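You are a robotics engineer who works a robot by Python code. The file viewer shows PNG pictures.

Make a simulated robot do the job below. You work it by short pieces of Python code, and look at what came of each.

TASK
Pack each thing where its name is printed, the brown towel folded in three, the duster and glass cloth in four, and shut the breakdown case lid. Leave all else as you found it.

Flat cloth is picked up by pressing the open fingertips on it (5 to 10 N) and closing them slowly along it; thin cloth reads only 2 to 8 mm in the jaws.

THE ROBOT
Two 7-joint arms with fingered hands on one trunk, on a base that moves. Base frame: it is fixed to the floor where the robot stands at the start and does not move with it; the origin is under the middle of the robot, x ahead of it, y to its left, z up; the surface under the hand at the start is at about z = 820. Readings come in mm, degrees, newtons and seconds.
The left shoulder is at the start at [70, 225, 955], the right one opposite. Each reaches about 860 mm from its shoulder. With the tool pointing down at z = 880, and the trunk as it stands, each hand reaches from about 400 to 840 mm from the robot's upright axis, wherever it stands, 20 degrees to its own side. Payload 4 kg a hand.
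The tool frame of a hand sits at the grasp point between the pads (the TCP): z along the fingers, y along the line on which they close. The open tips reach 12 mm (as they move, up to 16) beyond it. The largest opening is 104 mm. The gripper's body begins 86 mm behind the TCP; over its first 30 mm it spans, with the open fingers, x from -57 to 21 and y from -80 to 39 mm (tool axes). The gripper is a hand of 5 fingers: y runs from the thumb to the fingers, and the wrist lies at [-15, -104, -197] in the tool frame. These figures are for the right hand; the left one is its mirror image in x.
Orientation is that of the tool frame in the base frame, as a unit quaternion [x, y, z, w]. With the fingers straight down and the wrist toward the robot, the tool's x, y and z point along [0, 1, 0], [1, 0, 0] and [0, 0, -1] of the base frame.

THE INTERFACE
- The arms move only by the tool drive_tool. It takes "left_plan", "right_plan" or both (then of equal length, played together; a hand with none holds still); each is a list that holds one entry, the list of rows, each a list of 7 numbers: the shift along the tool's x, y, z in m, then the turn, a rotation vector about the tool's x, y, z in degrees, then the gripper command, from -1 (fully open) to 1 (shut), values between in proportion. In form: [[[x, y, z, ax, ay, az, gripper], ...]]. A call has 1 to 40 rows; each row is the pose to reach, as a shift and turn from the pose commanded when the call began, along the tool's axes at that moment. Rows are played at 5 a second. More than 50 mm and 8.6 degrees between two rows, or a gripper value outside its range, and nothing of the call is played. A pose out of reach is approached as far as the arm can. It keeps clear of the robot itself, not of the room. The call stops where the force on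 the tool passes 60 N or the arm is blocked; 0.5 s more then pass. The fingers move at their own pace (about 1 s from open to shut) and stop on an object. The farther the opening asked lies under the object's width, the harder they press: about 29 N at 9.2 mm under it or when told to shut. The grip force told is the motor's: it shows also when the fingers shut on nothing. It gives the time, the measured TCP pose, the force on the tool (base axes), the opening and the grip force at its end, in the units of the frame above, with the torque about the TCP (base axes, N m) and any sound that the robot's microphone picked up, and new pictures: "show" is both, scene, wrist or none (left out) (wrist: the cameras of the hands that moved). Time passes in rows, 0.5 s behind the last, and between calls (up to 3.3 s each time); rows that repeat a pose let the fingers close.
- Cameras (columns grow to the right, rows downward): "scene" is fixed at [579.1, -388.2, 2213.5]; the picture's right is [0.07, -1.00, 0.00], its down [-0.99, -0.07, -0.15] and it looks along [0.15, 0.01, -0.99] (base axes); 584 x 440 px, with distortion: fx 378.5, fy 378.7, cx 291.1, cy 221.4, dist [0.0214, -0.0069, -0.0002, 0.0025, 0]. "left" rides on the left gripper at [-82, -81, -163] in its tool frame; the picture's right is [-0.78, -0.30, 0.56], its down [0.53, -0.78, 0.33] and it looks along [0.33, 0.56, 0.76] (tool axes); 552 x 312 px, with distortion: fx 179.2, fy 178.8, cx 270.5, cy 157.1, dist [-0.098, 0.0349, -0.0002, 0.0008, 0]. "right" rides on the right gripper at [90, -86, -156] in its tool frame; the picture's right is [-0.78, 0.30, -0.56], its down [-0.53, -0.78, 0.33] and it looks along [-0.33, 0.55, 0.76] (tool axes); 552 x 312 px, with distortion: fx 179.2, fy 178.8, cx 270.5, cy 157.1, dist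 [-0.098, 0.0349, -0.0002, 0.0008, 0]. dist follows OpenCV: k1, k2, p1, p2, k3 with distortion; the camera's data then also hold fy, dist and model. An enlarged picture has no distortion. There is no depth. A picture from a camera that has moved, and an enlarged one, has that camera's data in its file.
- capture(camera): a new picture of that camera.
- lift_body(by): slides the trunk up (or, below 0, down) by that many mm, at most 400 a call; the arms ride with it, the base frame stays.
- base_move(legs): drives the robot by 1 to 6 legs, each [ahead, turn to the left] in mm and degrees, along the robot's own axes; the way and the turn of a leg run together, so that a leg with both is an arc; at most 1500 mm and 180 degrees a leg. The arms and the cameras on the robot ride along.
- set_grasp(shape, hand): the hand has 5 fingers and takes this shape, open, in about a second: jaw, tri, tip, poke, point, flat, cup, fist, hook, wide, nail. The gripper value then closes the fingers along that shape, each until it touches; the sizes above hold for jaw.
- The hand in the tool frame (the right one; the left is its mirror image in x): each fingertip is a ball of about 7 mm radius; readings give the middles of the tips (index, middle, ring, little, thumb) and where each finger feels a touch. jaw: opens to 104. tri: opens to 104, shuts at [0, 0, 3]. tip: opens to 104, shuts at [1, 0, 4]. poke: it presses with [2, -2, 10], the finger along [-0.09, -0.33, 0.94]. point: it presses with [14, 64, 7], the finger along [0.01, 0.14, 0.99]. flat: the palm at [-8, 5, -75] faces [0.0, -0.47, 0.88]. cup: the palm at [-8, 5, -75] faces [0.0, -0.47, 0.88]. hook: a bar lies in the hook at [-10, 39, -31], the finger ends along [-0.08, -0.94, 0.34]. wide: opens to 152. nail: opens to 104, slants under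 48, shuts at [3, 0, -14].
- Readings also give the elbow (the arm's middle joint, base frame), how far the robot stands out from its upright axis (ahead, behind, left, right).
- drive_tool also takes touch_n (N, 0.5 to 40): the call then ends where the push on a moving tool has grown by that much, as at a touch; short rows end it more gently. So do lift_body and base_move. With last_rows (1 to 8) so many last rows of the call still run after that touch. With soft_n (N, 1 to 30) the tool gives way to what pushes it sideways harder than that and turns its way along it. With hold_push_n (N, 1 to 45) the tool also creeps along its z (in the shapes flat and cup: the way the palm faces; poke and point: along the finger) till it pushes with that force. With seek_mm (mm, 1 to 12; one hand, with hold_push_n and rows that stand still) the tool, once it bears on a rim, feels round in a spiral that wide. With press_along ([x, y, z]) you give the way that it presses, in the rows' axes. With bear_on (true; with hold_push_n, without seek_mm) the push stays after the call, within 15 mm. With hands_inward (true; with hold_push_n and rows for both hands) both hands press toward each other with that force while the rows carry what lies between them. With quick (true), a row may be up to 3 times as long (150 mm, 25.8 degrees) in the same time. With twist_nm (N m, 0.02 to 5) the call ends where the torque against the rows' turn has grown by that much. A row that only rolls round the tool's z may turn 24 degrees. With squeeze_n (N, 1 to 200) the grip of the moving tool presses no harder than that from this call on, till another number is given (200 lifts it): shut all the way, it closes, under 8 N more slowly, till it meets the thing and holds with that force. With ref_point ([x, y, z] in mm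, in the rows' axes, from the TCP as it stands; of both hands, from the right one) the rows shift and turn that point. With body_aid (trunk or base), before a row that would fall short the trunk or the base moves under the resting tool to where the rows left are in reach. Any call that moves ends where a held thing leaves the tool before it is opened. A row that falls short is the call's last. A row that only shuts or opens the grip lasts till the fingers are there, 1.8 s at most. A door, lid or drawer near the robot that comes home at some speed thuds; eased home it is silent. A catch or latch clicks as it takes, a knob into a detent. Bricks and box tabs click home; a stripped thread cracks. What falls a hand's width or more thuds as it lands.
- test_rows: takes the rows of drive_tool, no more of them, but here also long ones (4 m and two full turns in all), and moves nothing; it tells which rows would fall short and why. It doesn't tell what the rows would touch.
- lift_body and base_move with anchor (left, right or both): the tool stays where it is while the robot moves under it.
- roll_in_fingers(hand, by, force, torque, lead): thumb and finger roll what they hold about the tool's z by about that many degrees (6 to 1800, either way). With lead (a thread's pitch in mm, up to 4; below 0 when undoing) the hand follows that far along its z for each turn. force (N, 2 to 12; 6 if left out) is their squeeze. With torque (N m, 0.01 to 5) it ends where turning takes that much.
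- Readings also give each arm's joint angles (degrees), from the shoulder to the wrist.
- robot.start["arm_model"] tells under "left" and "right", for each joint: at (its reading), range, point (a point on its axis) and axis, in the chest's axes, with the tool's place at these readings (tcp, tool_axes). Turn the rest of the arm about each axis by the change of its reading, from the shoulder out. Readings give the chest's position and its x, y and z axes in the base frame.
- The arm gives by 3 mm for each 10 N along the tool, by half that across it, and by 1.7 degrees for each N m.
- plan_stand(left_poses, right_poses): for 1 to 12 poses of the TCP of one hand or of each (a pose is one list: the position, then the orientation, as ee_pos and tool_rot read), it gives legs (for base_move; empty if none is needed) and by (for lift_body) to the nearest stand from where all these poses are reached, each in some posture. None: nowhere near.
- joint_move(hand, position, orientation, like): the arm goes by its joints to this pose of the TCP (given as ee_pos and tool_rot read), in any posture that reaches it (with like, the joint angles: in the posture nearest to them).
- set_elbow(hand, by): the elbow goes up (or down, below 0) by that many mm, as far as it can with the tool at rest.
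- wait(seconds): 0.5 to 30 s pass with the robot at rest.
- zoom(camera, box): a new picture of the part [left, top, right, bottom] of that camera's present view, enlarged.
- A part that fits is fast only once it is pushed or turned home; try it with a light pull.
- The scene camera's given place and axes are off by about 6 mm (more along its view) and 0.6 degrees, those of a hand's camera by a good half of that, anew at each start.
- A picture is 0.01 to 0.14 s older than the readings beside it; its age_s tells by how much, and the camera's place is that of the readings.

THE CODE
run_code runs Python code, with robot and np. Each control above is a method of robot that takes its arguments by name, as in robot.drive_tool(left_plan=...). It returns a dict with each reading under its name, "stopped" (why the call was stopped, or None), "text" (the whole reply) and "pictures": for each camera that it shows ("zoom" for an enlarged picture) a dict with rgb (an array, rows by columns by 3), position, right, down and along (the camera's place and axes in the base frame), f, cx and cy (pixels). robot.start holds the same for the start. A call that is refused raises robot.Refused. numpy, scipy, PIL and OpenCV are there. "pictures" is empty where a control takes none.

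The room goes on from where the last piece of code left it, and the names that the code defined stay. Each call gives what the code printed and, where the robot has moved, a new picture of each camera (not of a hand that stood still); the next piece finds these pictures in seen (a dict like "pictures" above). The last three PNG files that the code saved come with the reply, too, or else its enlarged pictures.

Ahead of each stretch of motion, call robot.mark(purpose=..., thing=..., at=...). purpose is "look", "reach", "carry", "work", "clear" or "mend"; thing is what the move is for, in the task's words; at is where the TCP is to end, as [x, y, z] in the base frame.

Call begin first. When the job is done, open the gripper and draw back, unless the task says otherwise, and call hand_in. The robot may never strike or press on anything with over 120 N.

Request:
begin()

```text
The code runs in /workdir/runs/start0.
clock: 0.0
left_ee_pos: [513.7, 330.4, 961.3]
left_tool_rot: [0.707, 0.707, -0.001, -0.001]
left_wrist_force: [0.0, 0.0, 0.0]
left_wrist_torque: [0.0, 0.0, 0.0]
left_width: 103.8
left_gripper_force: 0.1
left_shape: jaw
left_fingertips: [[-6.2, 58.2, 3.0], [10.3, 59.2, 4.2], [28.4, 60.1, -0.7], [43.2, 57.4, -18.5], [0.5, -59.6, 2.0]]
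left_joint angles: [72.4, 50.6, -23.0, 106.9, 63.0, -115.2, 30.7]
left_elbow: [281.0, 475.0, 908.0]
right_ee_pos: [525.9, -97.5, 1055.7]
right_tool_rot: [0.706, 0.708, 0.0, 0.0]
right_wrist_force: [0.0, 0.0, 0.0]
right_wrist_torque: [0.0, 0.0, 0.0]
right_width: 103.5
right_gripper_force: 0.0
right_shape: jaw
right_fingertips: [[5.5, 57.5, 3.0], [-10.4, 58.6, 3.8], [-28.7, 59.8, 0.4], [-43.1, 56.6, -19.6], [-0.4, -59.5, 2.6]]
right_joint angles: [112.4, 26.9, -64.7, 91.8, -103.0, 108.5, -120.2]
right_elbow: [346.0, -358.0, 1078.0]
trunk travel left (down, up): [-450.0, 490.0]
robot x, y, heading: [-3.6, -2.3, -0.2]
stands out: [600.0, 270.0, 560.0, 440.0]
chest position: [0.2, 0.1, 954.9]
chest axes: [[1.0, 0.0, -0.0002], [0.0, 1.0, -0.0001], [0.0002, 0.0001, 1.0]]
at 0 s; pictures: scene, right, left
```

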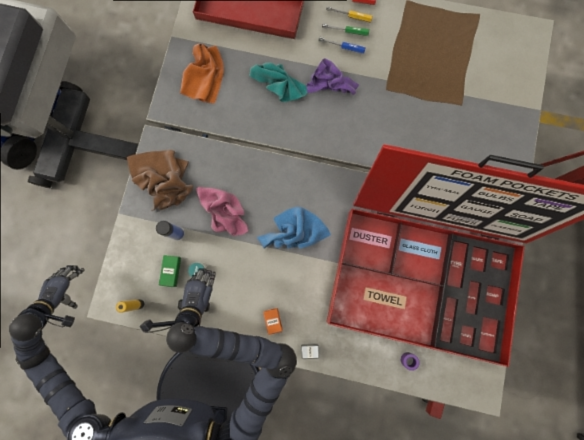

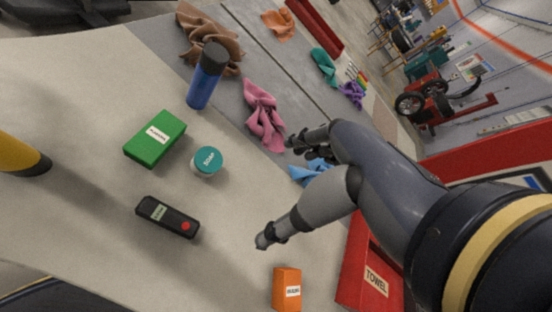

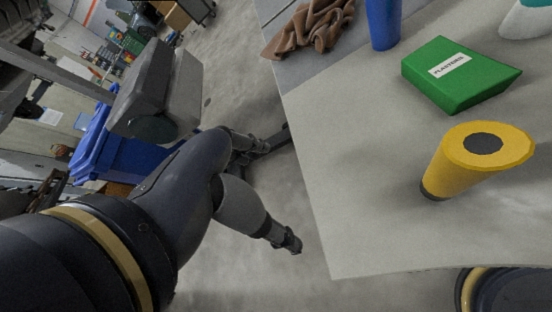

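```python
import cv2, json
from PIL import Image
print(robot.start.keys())
print(robot.start['arm_model'])
for k,v in robot.start['pictures'].items():
    print(k,{a:b for a,b in v.items() if a!='rgb'}, v['rgb'].shape)
r=robot.zoom(camera='scene',box=[320,140,584,380])
print({a:b for a,b in r['pictures']['zoom'].items() if a!='rgb'}, r['pictures']['zoom']['rgb'].shape)
r=robot.zoom(camera='scene',box=[390,150,584,250])
r=robot.zoom(camera='scene',box=[420,220,530,380])
```

```text
dict_keys(['stopped', 'text', 'clock', 'left_ee_pos', 'left_tool_rot', 'left_wrist_force', 'left_wrist_torque', 'left_width', 'left_gripper_force', 'left_shape', 'left_fingertips', 'left_joint angles', 'left_elbow', 'right_ee_pos', 'right_tool_rot', 'right_wrist_force', 'right_wrist_torque', 'right_width', 'right_gripper_force', 'right_shape', 'right_fingertips', 'right_joint angles', 'right_elbow', 'trunk travel left (down, up)', 'robot x, y, heading', 'stands out', 'chest position', 'chest axes', 'pictures', 'arm_model'])
{'left': {'at': [72.43, 50.63, -23.03, 106.88, 63.02, -115.19, 30.74], 'range': [[-66.0, 170.0], [-23.0, 147.0], [-147.0, 147.0], [2.0, 144.0], [-164.0, 164.0], [-115.0, 115.0], [-172.0, 172.0]], 'point': [[69.8, 154.9, 0.1], [69.8, 224.9, 0.1], [129.7, 301.4, -18.8], [280.7, 475.1, -47.3], [331.9, 442.6, 33.7], [409.0, 345.2, 204.0], [442.1, 345.2, 160.1]], 'axis': [[0.0, -1.0, -0.0001], [0.3017, -0.0001, 0.9534], [-0.6047, -0.7731, 0.1913], [0.5603, -0.5836, -0.5877], [-0.366, 0.4621, -0.8078], [-0.408, -0.8598, -0.307], [-0.6011, -0.0001, 0.7992]], 'slides': [False, False, False, False, False, False, False], 'tcp': [513.3, 330.2, 6.7], 'tool_axes': [[-0.0006, 1.0, -0.0004], [1.0, 0.0006, -0.0009], [-0.0009, -0.0004, -1.0]]}, 'right': {'at': [112.44, 26.94, -64.67, 91.8,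 -102.99, 108.51, -120.17], 'range': [[-66.0, 170.0], [-23.0, 147.0], [-147.0, 147.0], [2.0, 144.0], [-164.0, 164.0], [-115.0, 115.0], [-172.0, 172.0]], 'point': [[69.8, -155.1, 0.1], [69.8, -225.1, 0.1], [151.4, -269.9, 33.8], [346.0, -358.5, 123.4], [381.4, -285.7, 184.3], [421.2, -113.0, 298.3], [454.3, -112.9, 254.3]], 'axis': [[0.0, -1.0, -0.0001], [0.3819, 0.0001, -0.9242], [0.8239, -0.4531, 0.3404], [-0.5243, -0.3815, 0.7612], [0.189, 0.8195, 0.541], [-0.6912, 0.5023, -0.5195], [0.6014, 0.0013, -0.7989]], 'slides': [False, False, False, False, False, False, False], 'tcp': [525.6, -97.7, 101.0], 'tool_axes': [[-0.001, 1.0, 0.0008], [1.0, 0.001, -0.0005], [-0.0005, 0.0008, -1.0]]}}
scene {'position': array([ 579.1, -388.2, 2213.5]), 'right': array([ 0.0716, -0.9974,  0.    ]), 'down': array([-0.9857, -0.0707, -0.153 ]), 'along': array([ 0.1526,  0.011 , -0.9882]), 'f': 378.5, 'cx': 291.1, 'cy': 221.4, 'fy': 378.7, 'dist': array([ 0.0214, -0.0069, -0.0002,  0.0025,  0.    ]), 'model': 'radial', 'age_s': 0.03} (440, 584, 3)
right {'position': array([ 440.3,   -7.1, 1212.9]), 'right': array([ 0.2958, -0.7765,  0.5563]), 'down': array([-0.7779, -0.5338, -0.3316]), 'along': array([ 0.5544, -0.3347, -0.762 ]), 'f': 179.2, 'cx': 270.5, 'cy': 157.1, 'fy': 178.8, 'dist': array([-0.098 ,  0.0349, -0.0002,  0.0008,  0.    ]), 'model': 'radial', 'age_s': 0.015} (312, 552, 3)
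left {'position': array([ 432.1,  247.6, 1123.6]), 'right': array([-0.2977, -0.7773, -0.5543]), 'down': array([-0.7773,  0.5345, -0.3319]), 'along': array([ 0.5543,  0.332 , -0.7632]), 'f': 179.2, 'cx': 270.5, 'cy': 157.1, 'fy': 178.8, 'dist': array([-0.098 ,  0.0349, -0.0002,  0.0008,  0.    ]), 'model': 'radial', 'age_s': 0.027} (312, 552, 3)
{'position': array([ 579.1, -388.2, 2213.5]), 'right': array([ 0.0716, -0.9974,  0.    ]), 'down': array([-0.9857, -0.0707, -0.153 ]), 'along': array([ 0.1526,  0.011 , -0.9882]), 'f': 700.8, 'cx': 47.7, 'cy': 150.3, 'age_s': 0.03} (443, 584, 3)
at 0 s; pictures: 002_zoom.png, 003_zoom.png, 004_zoom.png
```

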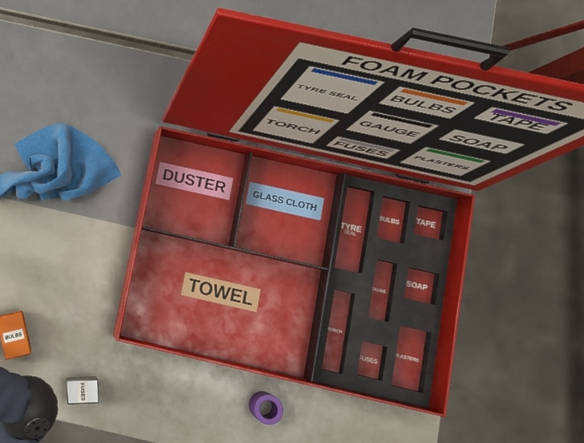

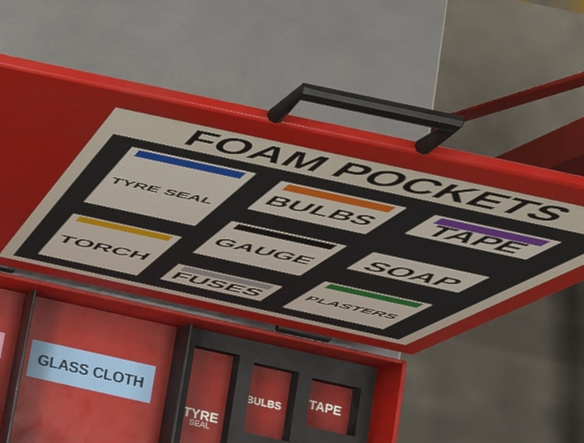

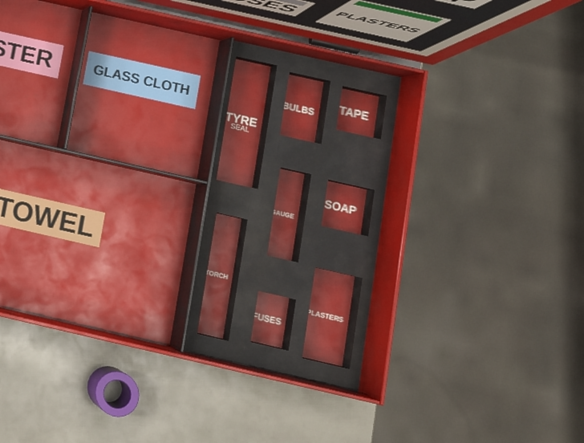

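```python
r=robot.zoom(camera='scene',box=[90,200,250,340])
r=robot.zoom(camera='scene',box=[110,130,340,270])
r=robot.zoom(camera='scene',box=[240,280,440,400])
```

```text
at 0 s; pictures: 005_zoom.png, 006_zoom.png, 007_zoom.png
```

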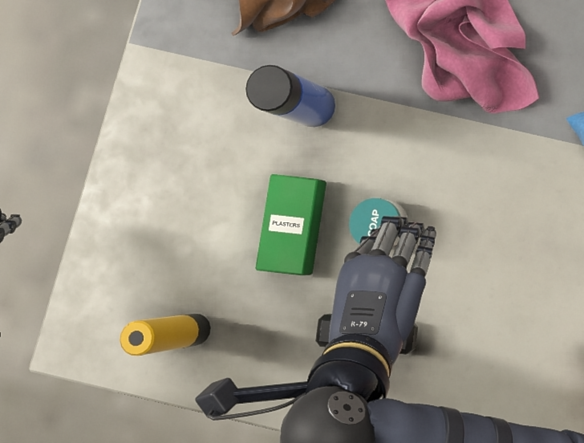

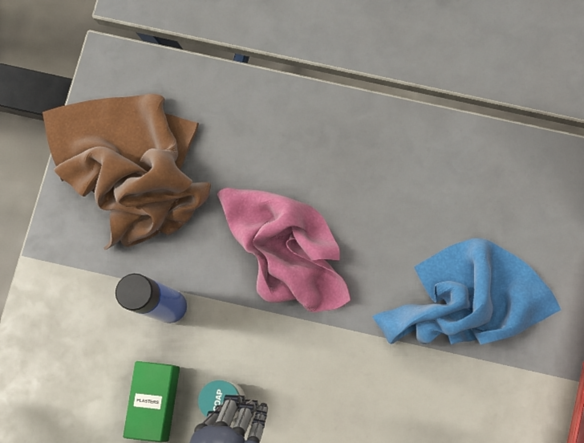

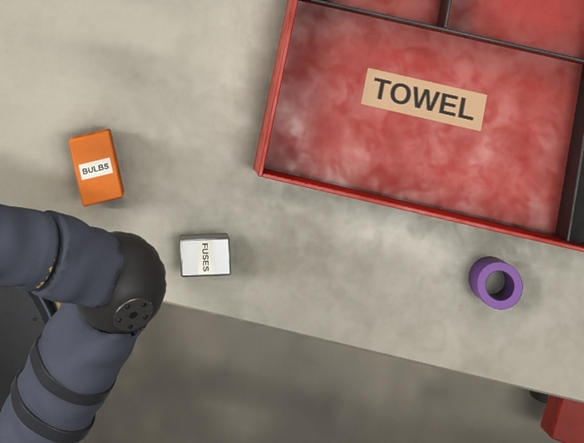

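```python
r=robot.zoom(camera='right',box=[100,0,330,260])
r=robot.zoom(camera='left',box=[250,0,552,220])
r=robot.zoom(camera='scene',box=[150,0,500,160])
```

```text
at 0 s; pictures: 008_zoom.png, 009_zoom.png, 010_zoom.png
```

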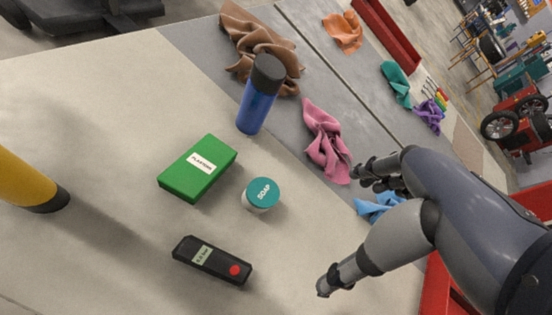

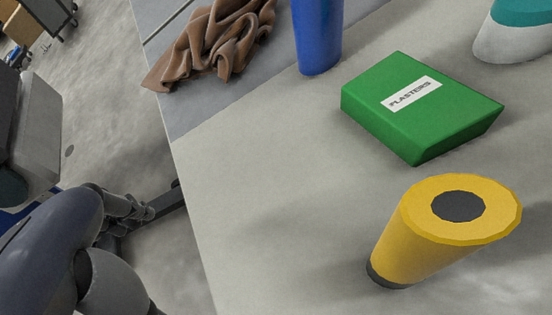

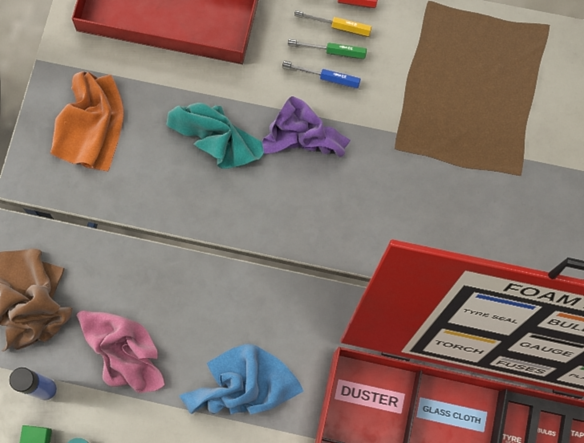

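```python
from scipy.spatial.transform import Rotation as R
import os
def undist(p,uv):
    uv=np.asarray(uv,float).reshape(-1,2)
    fy=p.get('fy',p['f'])
    if p.get('dist') is not None:
        K=np.array([[p['f'],0,p['cx']],[0,fy,p['cy']],[0,0,1]])
        return cv2.undistortPointsIter(uv.reshape(-1,1,2),K,np.array(p['dist'],float),None,None,(cv2.TERM_CRITERIA_COUNT|cv2.TERM_CRITERIA_EPS,50,1e-8)).reshape(-1,2)
    return np.c_[(uv[:,0]-p['cx'])/p['f'],(uv[:,1]-p['cy'])/fy]
def ray(p,uv):
    n=undist(p,uv)
    d=n[:,:1]*np.array(p['right'])+n[:,1:]*np.array(p['down'])+np.array(p['along'])
    return d/np.linalg.norm(d,axis=1,keepdims=True)
def hit(p,uv,z):
    d=ray(p,uv);o=np.array(p['position'])
    z=np.broadcast_to(np.asarray(z,float),(len(d),))
    P=o+d*((z-o[2])/d[:,2])[:,None]
    return P[0] if np.ndim(uv)==1 else P
def proj(p,P):
    P=np.asarray(P,float);one=P.ndim==1;P=P.reshape(-1,3)-np.array(p['position'])
    X=P@np.array(p['right']);Y=P@np.array(p['down']);Z=P@np.array(p['along'])
    x=X/Z;y=Y/Z
    if p.get('dist') is not None:
        k1,k2,p1,p2,k3=p['dist'];r2=x*x+y*y;s=1+k1*r2+k2*r2**2+k3*r2**3
        x,y=x*s+2*p1*x*y+p2*(r2+2*x*x),y*s+p1*(r2+2*y*y)+2*p2*x*y
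    o=np.c_[p['f']*x+p['cx'],p.get('fy',p['f'])*y+p['cy']]
    return o[0] if one else o
def tri(obs):
    A=np.zeros((3,3));b=np.zeros(3)
    for p,uv in obs:
        d=ray(p,uv)[0];M=np.eye(3)-np.outer(d,d);A+=M;b+=M@np.array(p['position'])
    X=np.linalg.solve(A,b)
    res=[np.linalg.norm(np.cross(X-np.array(p['position']),ray(p,uv)[0])) for p,uv in obs]
    return X,np.round(res,1)
def Z(cam,box):
    return robot.zoom(camera=cam,box=[int(b) for b in box])['pictures']['zoom']
np.set_printoptions(precision=1,suppress=True,linewidth=160)
S0=robot.start['pictures']['scene'];R0=robot.start['pictures']['right'];L0=robot.start['pictures']['left']
for n,uv in dict(tabFL=(88,318),tabFR=(500,416),tabBL=(144,125),greyL=(118,213),caseFL=(329,322),caseFR=(509,365),caseBL=(351,211),caseBR=(523,244),towel=(160,178),pink=(222,210),blue=(295,230),bulbs=(273,321),fuses=(310,351),tape=(410,361),plasters=(170,270),soap=(195,270),can=(177,232),torch=(140,304)).items():
    print(n,hit(S0,uv,820))
print(os.listdir('.'))
```

```text
tabFL [394.2 326.8 820. ]
tabFR [  175.2 -1129.9   820. ]
tabBL [1129.6  222.7  820. ]
greyL [779.5 274.5 820. ]
caseFL [ 441.5 -533.4  820. ]
caseFR [  343.9 -1164.2   820. ]
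caseBL [ 849.5 -593.   820. ]
caseBR [  771.4 -1222.9   820. ]
towel [924.5 135.1 820. ]
pink [ 818.8 -111.5  820. ]
blue [ 763.1 -389.4  820. ]
bulbs [ 430.3 -333.7  820. ]
fuses [ 337.6 -471.9  820. ]
tape [ 330.5 -822.9  820. ]
plasters [583.6  55.8 820. ]
soap [590.1 -35.2 820. ]
can [724.3  46.8 820. ]
torch [455.6 148.6 820. ]
['now.json', '.link', '.new', '.mark', '.shown', 'printed.txt', 'pics']
at 0 s; pictures: none, as the robot has not moved
```

```python
TH=np.radians(-8.55)
EU=np.array([np.cos(TH),np.sin(TH),0]);EV=np.array([-np.sin(TH),np.cos(TH),0]);EZ=np.array([0,0,1.])
def W(u,v,z): return u*EU+v*EV+z*EZ
def T(P):
    P=np.asarray(P,float); return np.stack([P@EU,P@EV,P[...,2]],-1)
def grab(cam,box=None,step=(110,82),full=(584,440)):
    # list of sharp enlarged tiles covering box
    l,t,r,b=box
    l=max(0,l);t=max(0,t);r=min(full[0],r);b=min(full[1],b)
    nx=int(np.ceil((r-l)/step[0]));ny=int(np.ceil((b-t)/step[1]))
    out=[]
    for i in range(nx):
        for j in range(ny):
            x0=l+(r-l)*i/nx;x1=l+(r-l)*(i+1)/nx;y0=t+(b-t)*j/ny;y1=t+(b-t)*(j+1)/ny
            out.append(Z(cam,[max(0,x0-3),max(0,y0-3),min(full[0],x1+3),min(full[1],y1+3)]))
    return out
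def ortho(tiles,ur,vr,z=820,s=1.0,grid=50,name='o.png',marks=(),save=True):
    us=np.arange(ur[1],ur[0],-1/s);vs=np.arange(vr[1],vr[0],-1/s)
    V,U=np.meshgrid(vs,us)
    P=U[...,None]*EU+V[...,None]*EV+z*EZ
    img=np.zeros(U.shape+(3,),np.uint8);best=np.full(U.shape,-1.)
    for p in tiles:
        uv=proj(p,P.reshape(-1,3)).reshape(U.shape+(2,)).astype(np.float32)
        h,w=p['rgb'].shape[:2]
        m=np.minimum(np.minimum(uv[...,0],w-1-uv[...,0]),np.minimum(uv[...,1],h-1-uv[...,1]))
        dep=(P-np.array(p['position']))@np.array(p['along'])
        m[dep<=1]=-1
        if p.get('dist') is not None:
            rel=(P-np.array(p['position']));m[np.hypot(rel@np.array(p['right']),rel@np.array(p['down']))>2.3*dep]=-1
        im=cv2.remap(np.ascontiguousarray(p['rgb']),uv[...,0],uv[...,1],cv2.INTER_CUBIC)
        k=(m>best)&(m>=0);img[k]=im[k];best[k]=m[k]
    raw=img.copy()
    if grid:
        ov=img.copy()
        for u in np.arange(np.ceil(ur[0]/grid)*grid,ur[1],grid):
            y=int(round((ur[1]-u)*s));cv2.line(ov,(0,y),(img.shape[1],y),(255,255,255),1)
        for v in np.arange(np.ceil(vr[0]/grid)*grid,vr[1],grid):
            x=int(round((vr[1]-v)*s));cv2.line(ov,(x,0),(x,img.shape[0]),(255,255,255),1)
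        img=cv2.addWeighted(ov,0.25,img,0.75,0)
        for u in np.arange(np.ceil(ur[0]/grid)*grid,ur[1],grid):
            y=int(round((ur[1]-u)*s));cv2.putText(img,str(int(u)),(2,y+4),cv2.FONT_HERSHEY_SIMPLEX,0.38,(255,255,0),1,cv2.LINE_AA)
        for v in np.arange(np.ceil(vr[0]/grid)*grid,vr[1],grid):
            x=int(round((vr[1]-v)*s));cv2.putText(img,str(int(v)),(x-14,10),cv2.FONT_HERSHEY_SIMPLEX,0.38,(255,255,0),1,cv2.LINE_AA)
    for m in marks:
        cv2.drawMarker(img,(int(round((vr[1]-m[1])*s)),int(round((ur[1]-m[0])*s))),(0,255,0),cv2.MARKER_CROSS,10,1)
    if save: Image.fromarray(img).save(name)
    return raw
def tiles_for(ur,vr,z=820,step=(110,82)):
    c=np.array([W(u,v,z) for u in ur for v in vr]);uv=proj(S0,c)
    return grab('scene',[uv[:,0].min()-2,uv[:,1].min()-2,uv[:,0].max()+2,uv[:,1].max()+2],step)
TL0=grab('scene',[70,100,584,430])
print(len(TL0))
_=ortho(TL0,(280,1150),(-1200,480),820,0.8,100,'o1.png')
_=ortho(TL0,(300,1150),(-400,450),820,1.3,50,'o2.png')
```

```text
25
at 0 s; pictures: o1.png, o2.png
```

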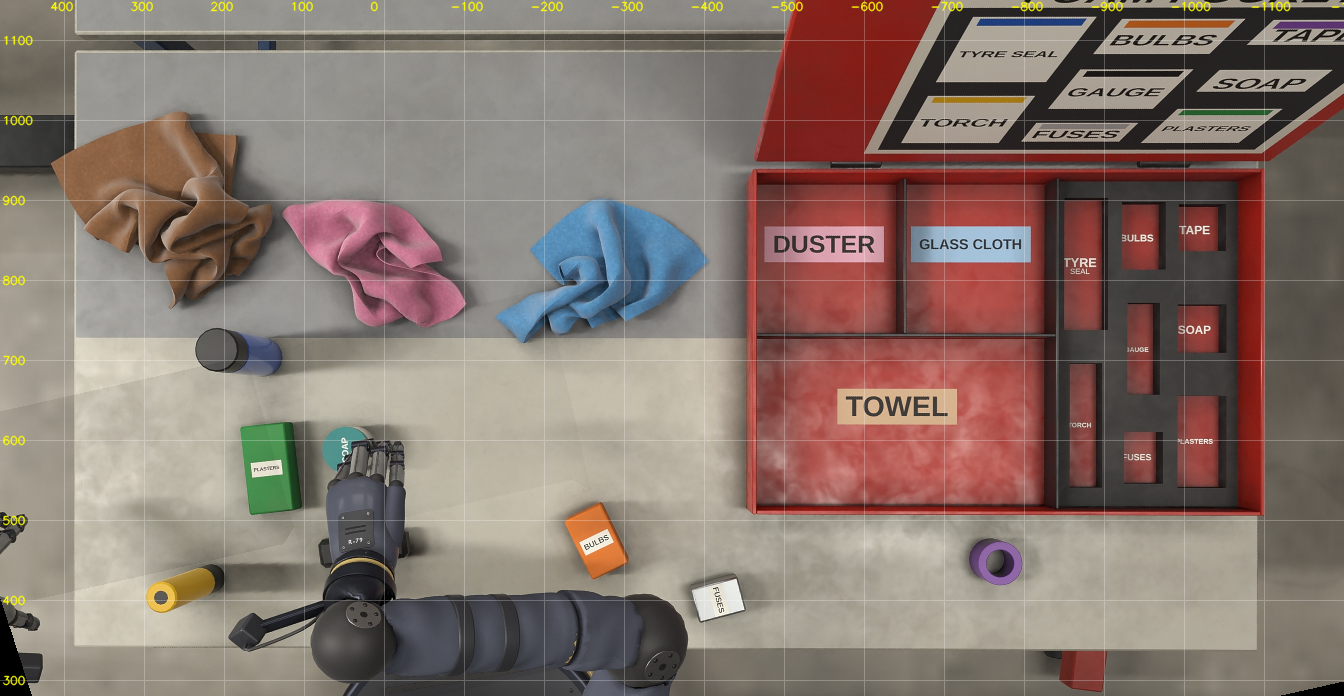

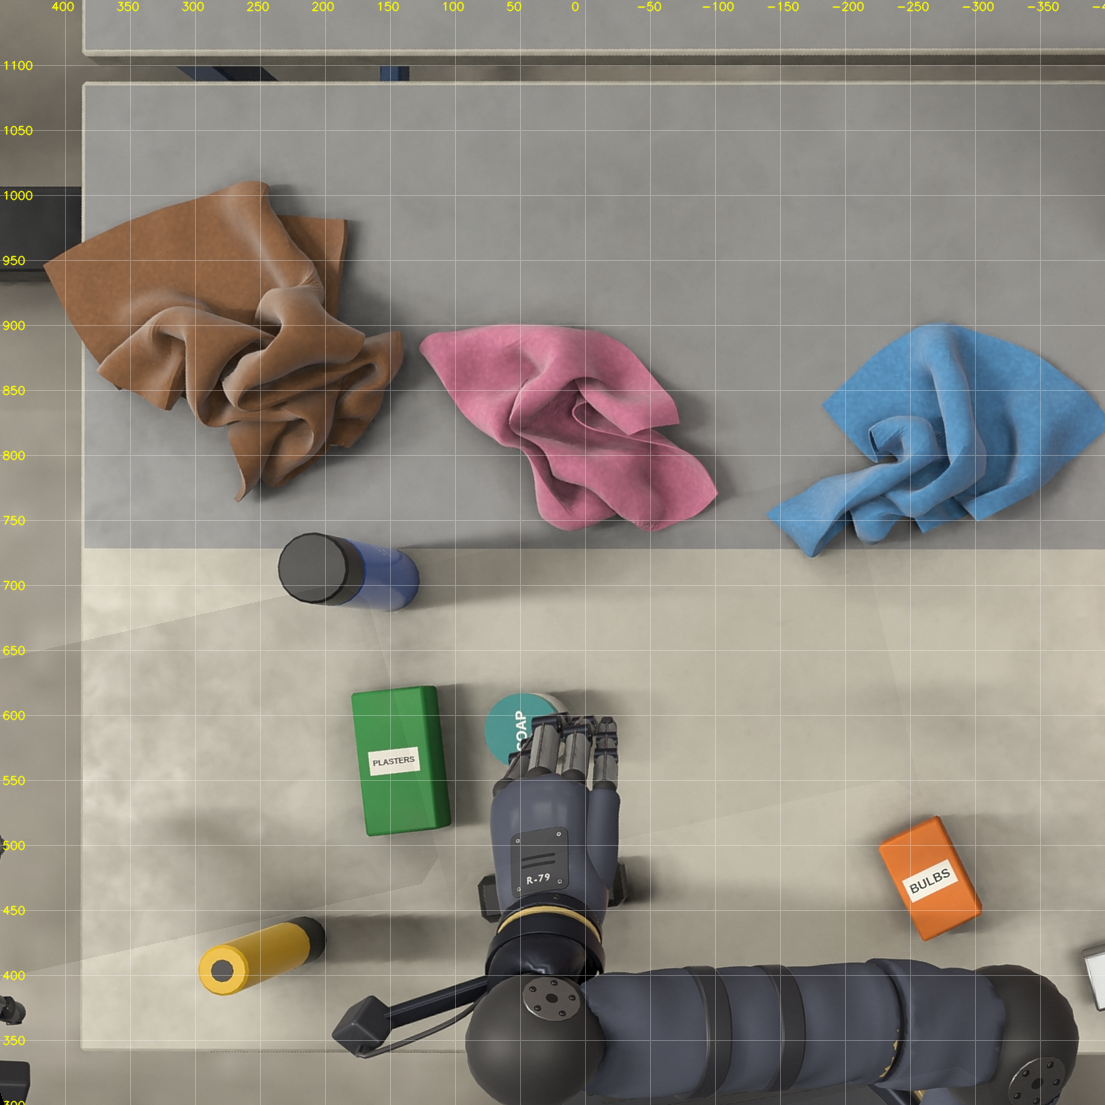

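```python
a=Z('scene',[0,240,320,440]);b=Z('scene',[340,300,584,440]);c=Z('scene',[0,0,240,240])
print(hit(S0,(205,352),300),hit(S0,(205,352),150),hit(S0,(157,400),300),hit(S0,(435,415),0),hit(S0,(435,415),100))
```

```text
[206.1   4.3 300. ] [176.8  35.  150. ] [-26.5 208.2 300. ] [  -85.4 -1218.2     0. ] [  -55.4 -1180.7   100. ]
at 0 s; pictures: 036_zoom.png, 037_zoom.png, 038_zoom.png
```

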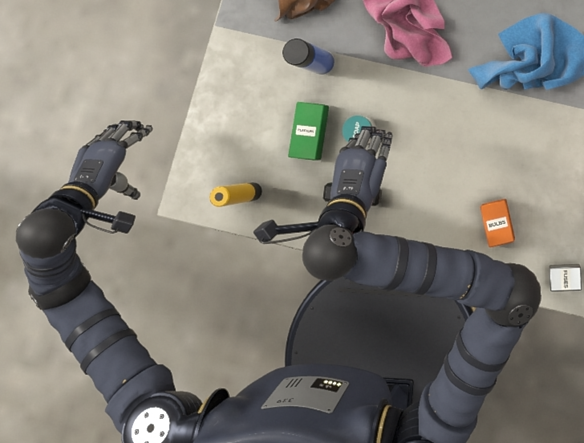

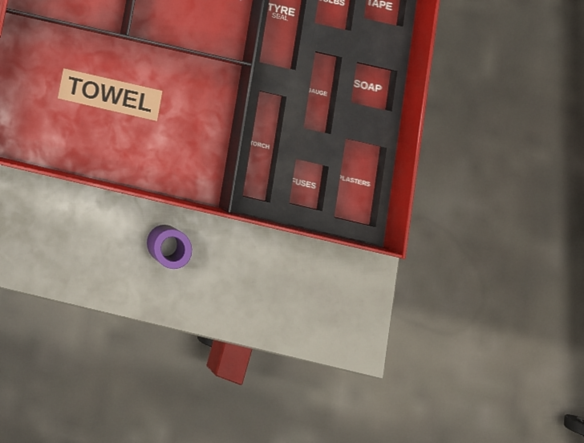

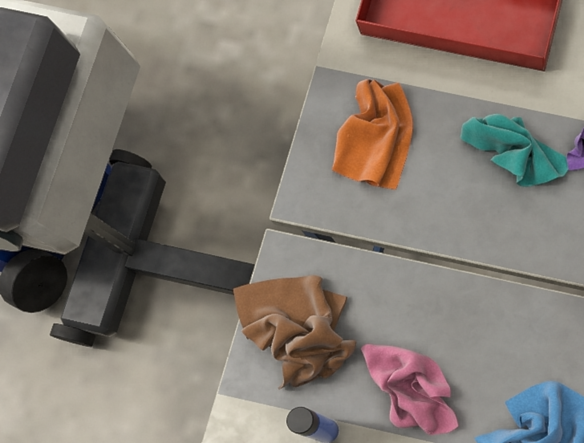

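```python
TLb=grab('scene',[0,280,584,440])
_=ortho(TLb,(-350,600),(-1500,600),100,0.6,100,'o1.png')
_=ortho(TLb,(-350,500),(-500,500),300,1.0,50,'o2.png')
_=ortho(TLb,(-100,700),(-500,700),1000,1.0,50,'o3.png',marks=[T(np.array([70,225,955])),T(np.array([70,-225,955]))])
```

```text
at 0 s; pictures: o1.png, o2.png, o3.png
```

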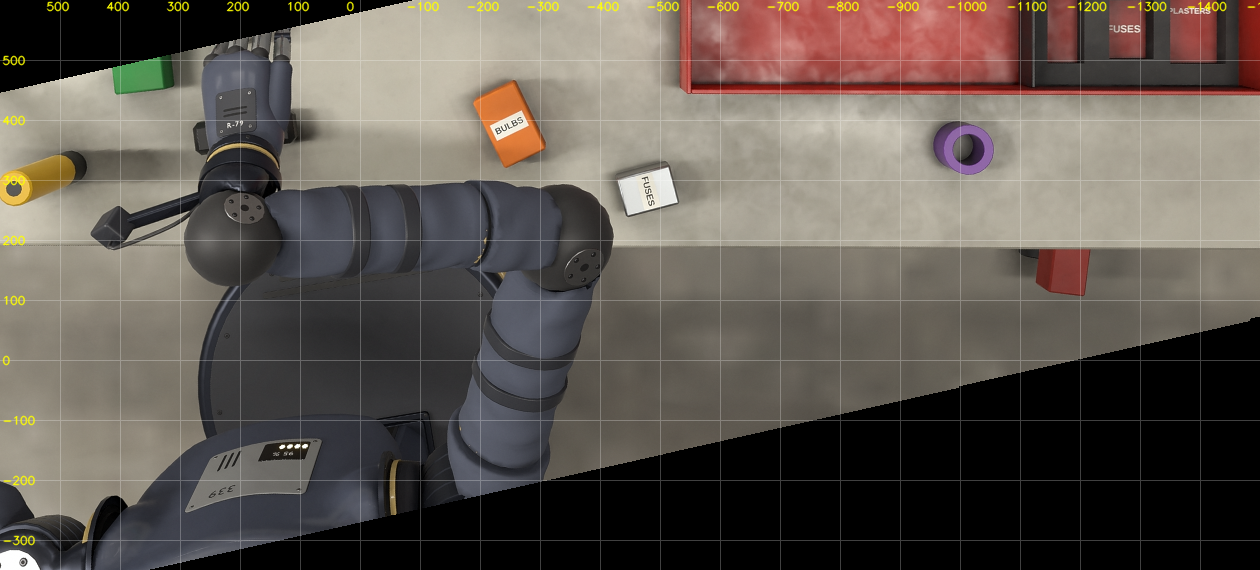

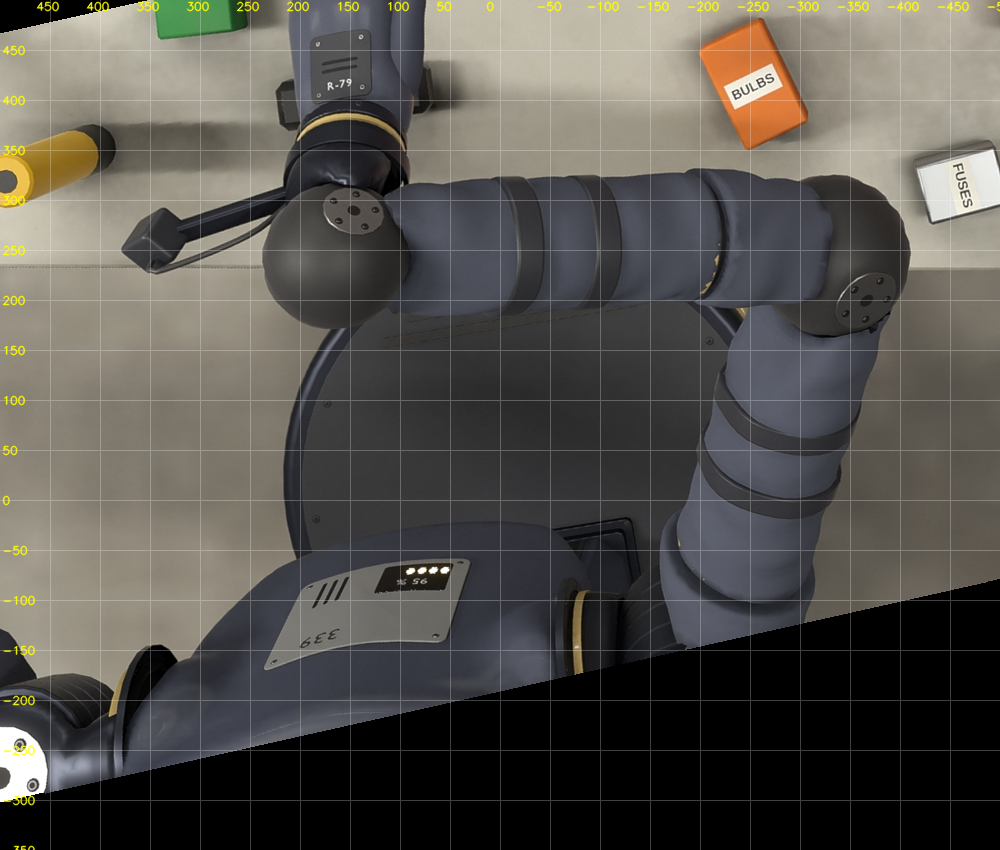

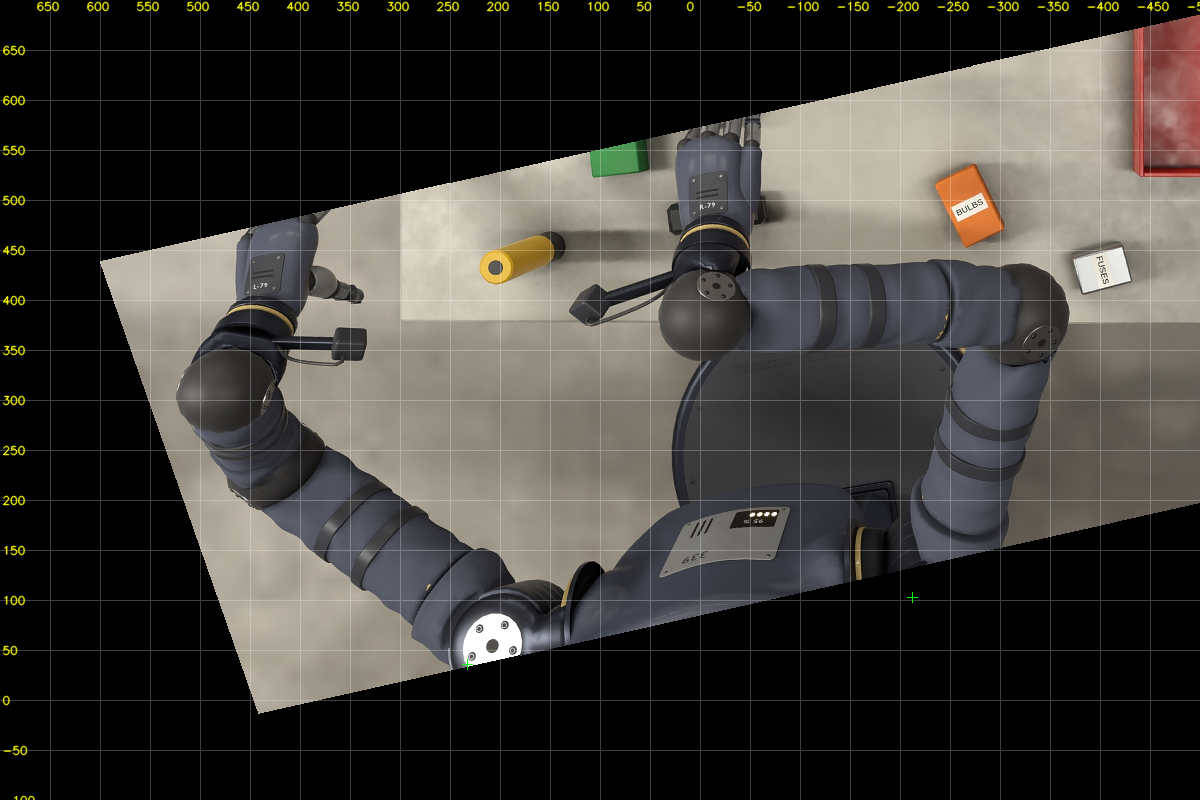

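```python
def sheet(ps,name,cols=2,grid=True,scale=1.0):
    ims=[]
    for p in ps:
        im=np.ascontiguousarray(p['rgb']).copy()
        if grid:
            for x in range(0,im.shape[1],50):
                cv2.line(im,(x,0),(x,6),(255,255,0),1);cv2.putText(im,str(x),(x+2,16),cv2.FONT_HERSHEY_SIMPLEX,0.33,(255,255,0),1,cv2.LINE_AA)
            for y in range(50,im.shape[0],50):
                cv2.line(im,(0,y),(6,y),(255,255,0),1);cv2.putText(im,str(y),(8,y+4),cv2.FONT_HERSHEY_SIMPLEX,0.33,(255,255,0),1,cv2.LINE_AA)
        c=np.zeros((450,600,3),np.uint8);c[:im.shape[0],:im.shape[1]]=im[:450,:600];ims.append(c)
    while len(ims)%cols: ims.append(np.zeros((450,600,3),np.uint8))
    Image.fromarray(np.vstack([np.hstack(ims[i:i+cols]) for i in range(0,len(ims),cols)])).save(name)
def ZP(cam,P,half,pic=None,asp=None):
    if pic is None: pic=robot.capture(camera=cam)['pictures'][cam]
    uv=proj(pic,P);h,w=pic['rgb'].shape[:2]
    hy=half*h/w
    cx=np.clip(uv[0],half,w-half);cy=np.clip(uv[1],hy,h-hy)
    return Z(cam,[cx-half,cy-hy,cx+half,cy+hy])
zs={}
zs['s_torch']=ZP('scene',W(420,215,880),30,S0);zs['s_pl']=ZP('scene',W(580,90,850),36,S0);zs['s_can']=ZP('scene',W(700,150,880),30,S0);zs['s_bf']=ZP('scene',W(440,-335,850),42,S0)
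sheet([zs[k] for k in ['s_torch','s_pl','s_can','s_bf']],'o1.png')
zs['r_pl']=ZP('right',W(580,90,850),70,R0);zs['r_g']=ZP('right',W(465,25,830),50,R0);zs['r_can']=ZP('right',W(700,150,890),70,R0);zs['r_b']=ZP('right',W(475,-265,840),50,R0)
sheet([zs[k] for k in ['r_pl','r_g','r_can','r_b']],'o2.png')
zs['l_pl']=ZP('left',W(570,120,850),90,L0);zs['l_t']=ZP('left',W(420,215,900),90,L0);zs['r_t']=ZP('right',W(420,215,860),60,R0);zs['s_tape']=ZP('scene',W(450,-760,840),25,S0)
sheet([zs[k] for k in ['l_pl','l_t','r_t','s_tape']],'o3.png')
```

```text
at 0 s; pictures: o1.png, o2.png, o3.png
```

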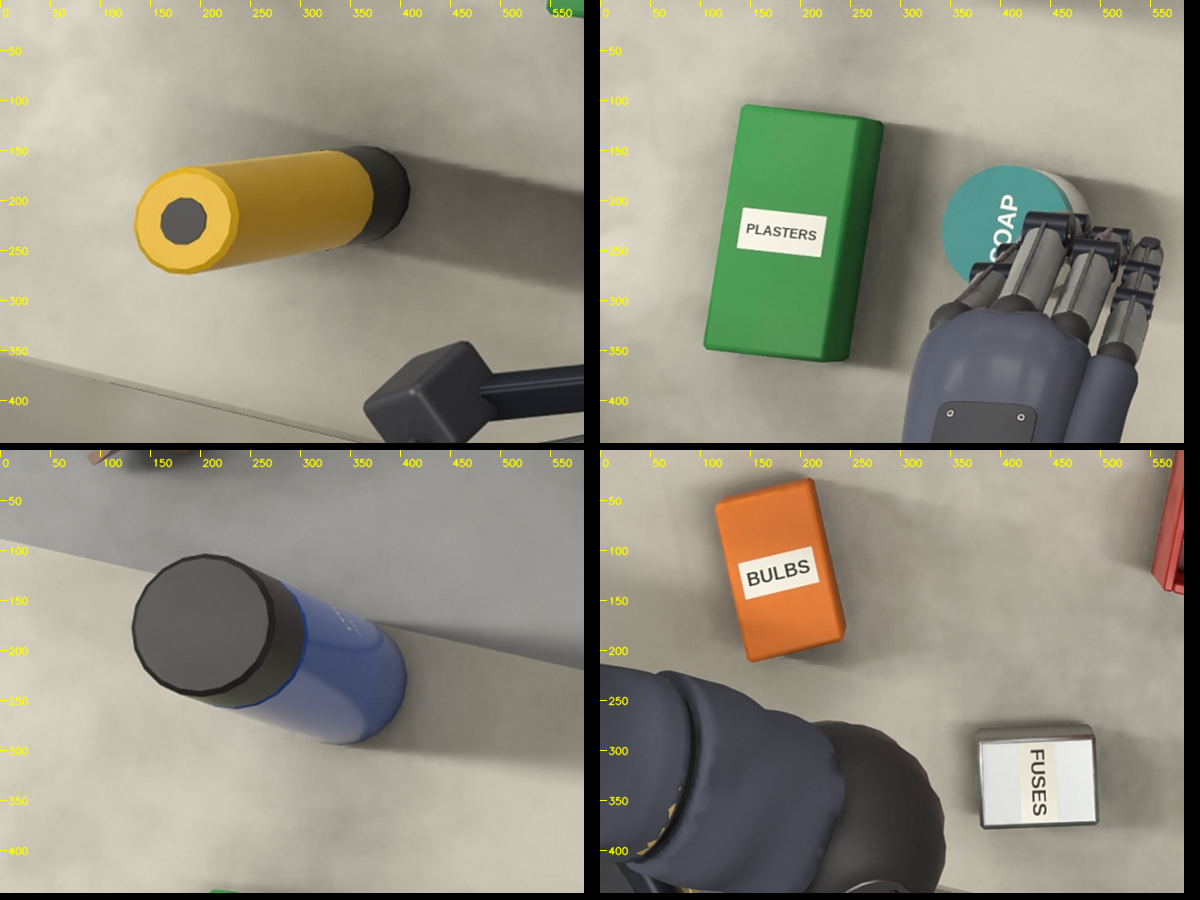

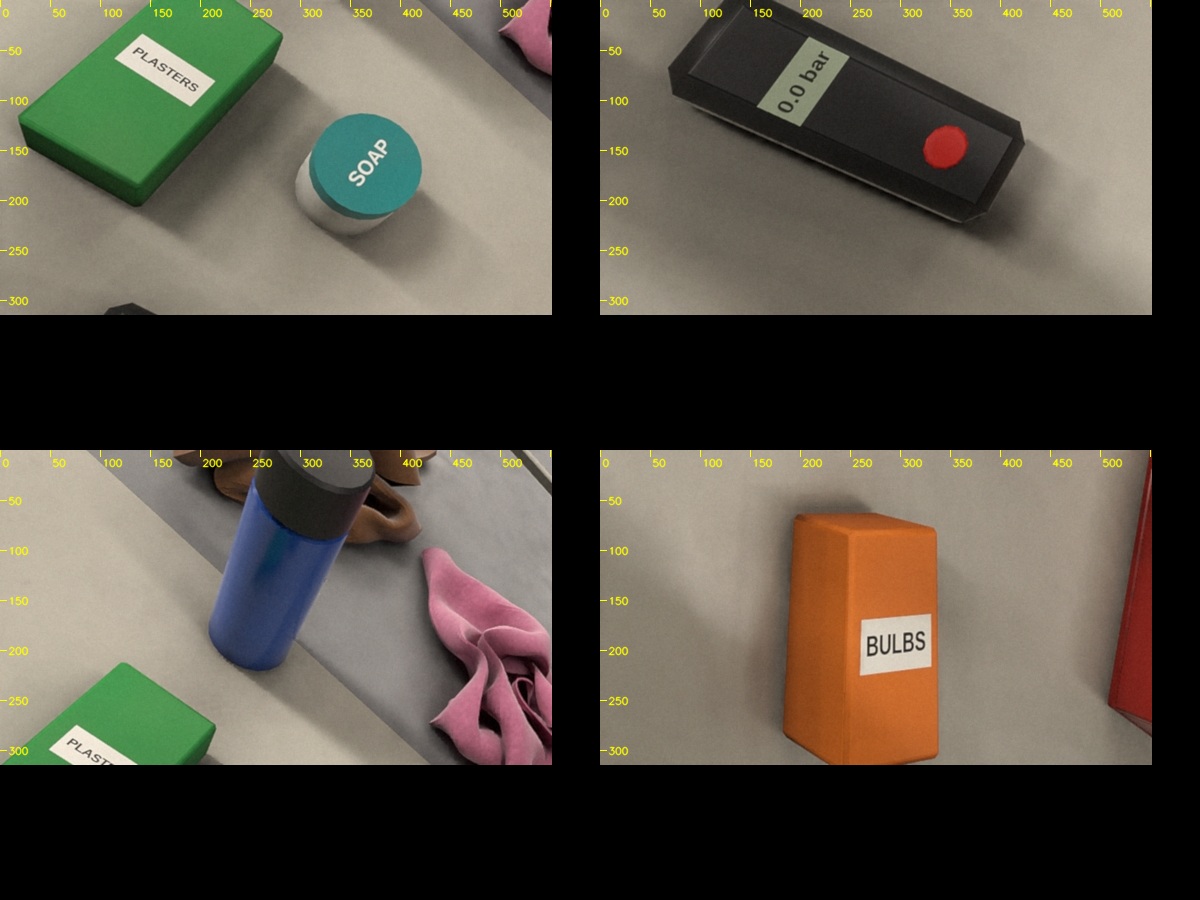

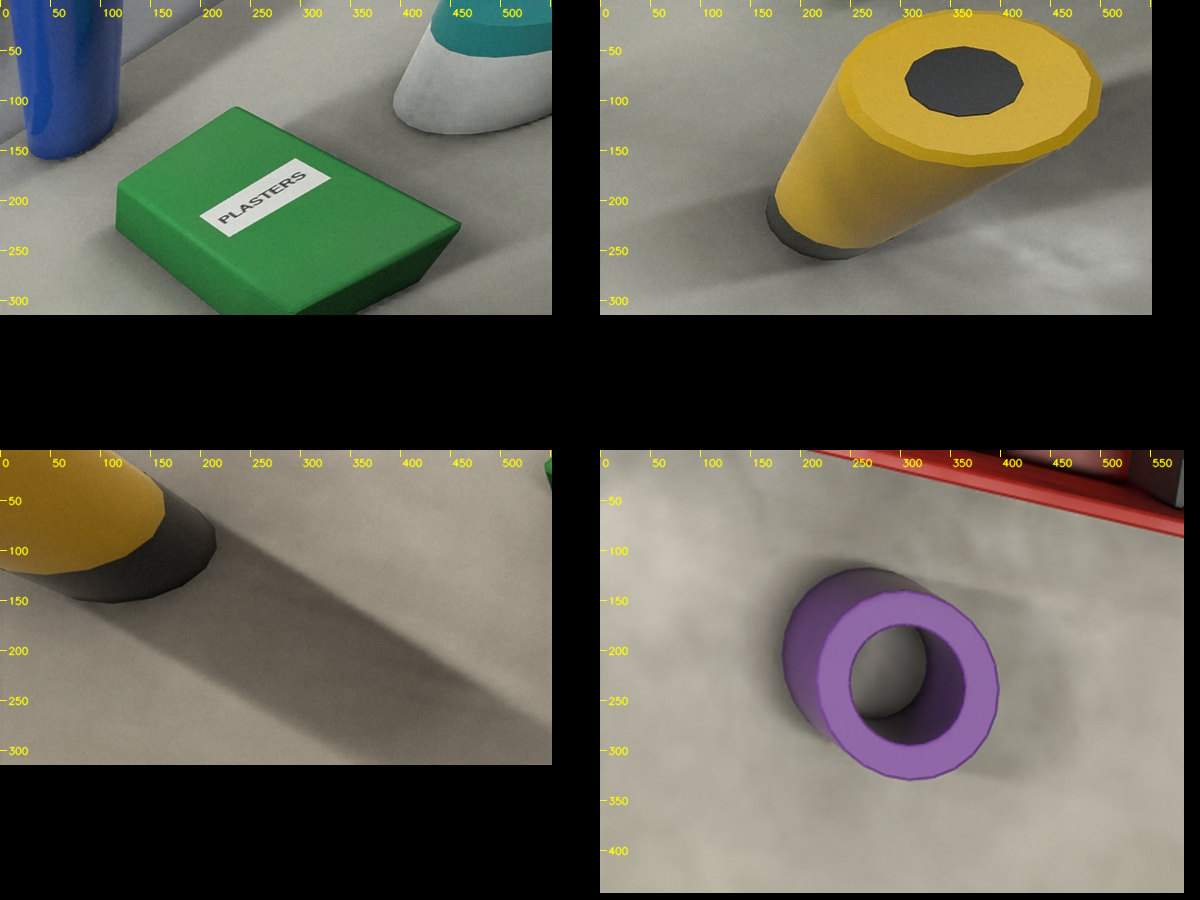

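```python
# plasters label corners: far-left, far-right, near-right, near-left
s=[(141,207),(227,216),(223,257),(137,248)];r=[(142,34),(215,79),(191,107),(115,59)];l=[(296,158),(331,178),(229,237),(200,216)]
l=[(296,158),(331,178),(229,237),(200,216)]
for i in range(4):
    print('sr',T(tri([(zs['s_pl'],s[i]),(zs['r_pl'],r[i])])[0]),tri([(zs['s_pl'],s[i]),(zs['r_pl'],r[i])])[1])
l2=[(200,216),(296,158),(331,178),(229,237)]
for i in range(4):
    X,e=tri([(zs['l_pl'],l2[i]),(zs['r_pl'],r[i])]);print('lr',T(X),e,'scene says',T(hit(zs['s_pl'],s[i],X[2])))
X,e=tri([(zs['l_t'],(364,81)),(zs['s_torch'],(184,221))]);print('torch top',T(X),e)
X,e=tri([(zs['r_pl'],(365,164)),(zs['s_pl'],(406,229))]);print('soap top',T(X),e)
sb=[(138,111),(212,96),(219,132),(145,149)];rb=[(261,169),(331,164),(331,217),(260,225)]
for i in range(4):
    X,e=tri([(zs['s_bf'],sb[i]),(zs['r_b'],rb[i])]);print('bulb label',T(X),e)
print('table corner',T(hit(L0,(331,279),820)),T(hit(S0,(88,318),820)))
```

```text
sr [573.4 162.  874.1] [11.4 11.4]
sr [579.5 127.7 865.8] [12.3 12.3]
sr [562.  125.8 861.8] [12.3 12.3]
sr [556.  159.3 874.6] [11.9 11.9]
lr [575.6 176.6 861.5] [4.1 4.1] scene says [573.2 154.2 861.5]
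lr [579.6 139.3 862.1] [4.5 4.5] scene says [577.7 116.  862.1]
lr [562.  137.1 860.6] [3.8 3.8] scene says [560.  113.5 860.6]
lr [558.2 174.8 860.9] [3.9 3.9] scene says [555.5 151.3 860.9]
torch top [428.2 227.9 948.2] [4.5 4.5]
soap top [594.1  48.5 859.3] [10.8 10.8]
bulb label [ 478.1 -244.5  850.5] [0.9 0.9]
bulb label [ 494.1 -279.2  853.2] [1.3 1.3]
bulb label [ 477.2 -286.7  853.2] [0.7 0.7]
bulb label [ 460.7 -252.3  850.9] [0.8 0.8]
table corner [346.8 415.3 820. ] [341.2 381.8 820. ]
at 0 s; pictures: none, as the robot has not moved
```

```python
st=robot.start
def toolpts(st,h):
    Rm=R.from_quat(st[h+'_tool_rot']).as_matrix();p=np.array(st[h+'_ee_pos'])
    return [p+Rm@np.array(t) for t in st[h+'_fingertips']],p+Rm@np.array([-15 if h=='right' else 15,-104,-197])
def over(p,pts,rad=None,col=(0,255,0)):
    q=dict(p);im=np.ascontiguousarray(p['rgb']).copy()
    for i,P in enumerate(pts):
        uv=proj(p,P);d=(np.array(P)-p['position'])@p['along']
        if d<1 or np.abs(uv).max()>5000: continue
        c=(int(round(uv[0]*16)),int(round(uv[1]*16)))
        cv2.circle(im,c,24,col,-1,cv2.LINE_AA,4)
        if rad: cv2.circle(im,c,int(16*rad*p['f']/d),col,1,cv2.LINE_AA,4)
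    q['rgb']=im;return q
tl,wl=toolpts(st,'left');tr,wr=toolpts(st,'right')
zs['s_wr']=ZP('scene',wr,40,S0);zs['s_er']=ZP('scene',st['right_elbow'],40,S0);zs['s_wl']=ZP('scene',wl,40,S0);zs['s_tl']=ZP('scene',st['left_ee_pos'],40,S0)
sheet([over(zs['s_wr'],[wr],38),over(zs['s_er'],[st['right_elbow']],45),over(zs['s_wl'],[wl],38),over(zs['s_tl'],tl,7)],'o1.png')
zs['r_th']=ZP('right',tr[4],46,R0);zs['r_f']=ZP('right',tr[0],46,R0);zs['l_th']=ZP('left',tl[4],46,L0);zs['l_f']=ZP('left',tl[0],46,L0)
sheet([over(zs['r_th'],tr,7),over(zs['r_f'],tr,7),over(zs['l_th'],tl,7),over(zs['l_f'],tl,7)],'o2.png')
```

```text
at 0 s; pictures: o1.png, o2.png
```

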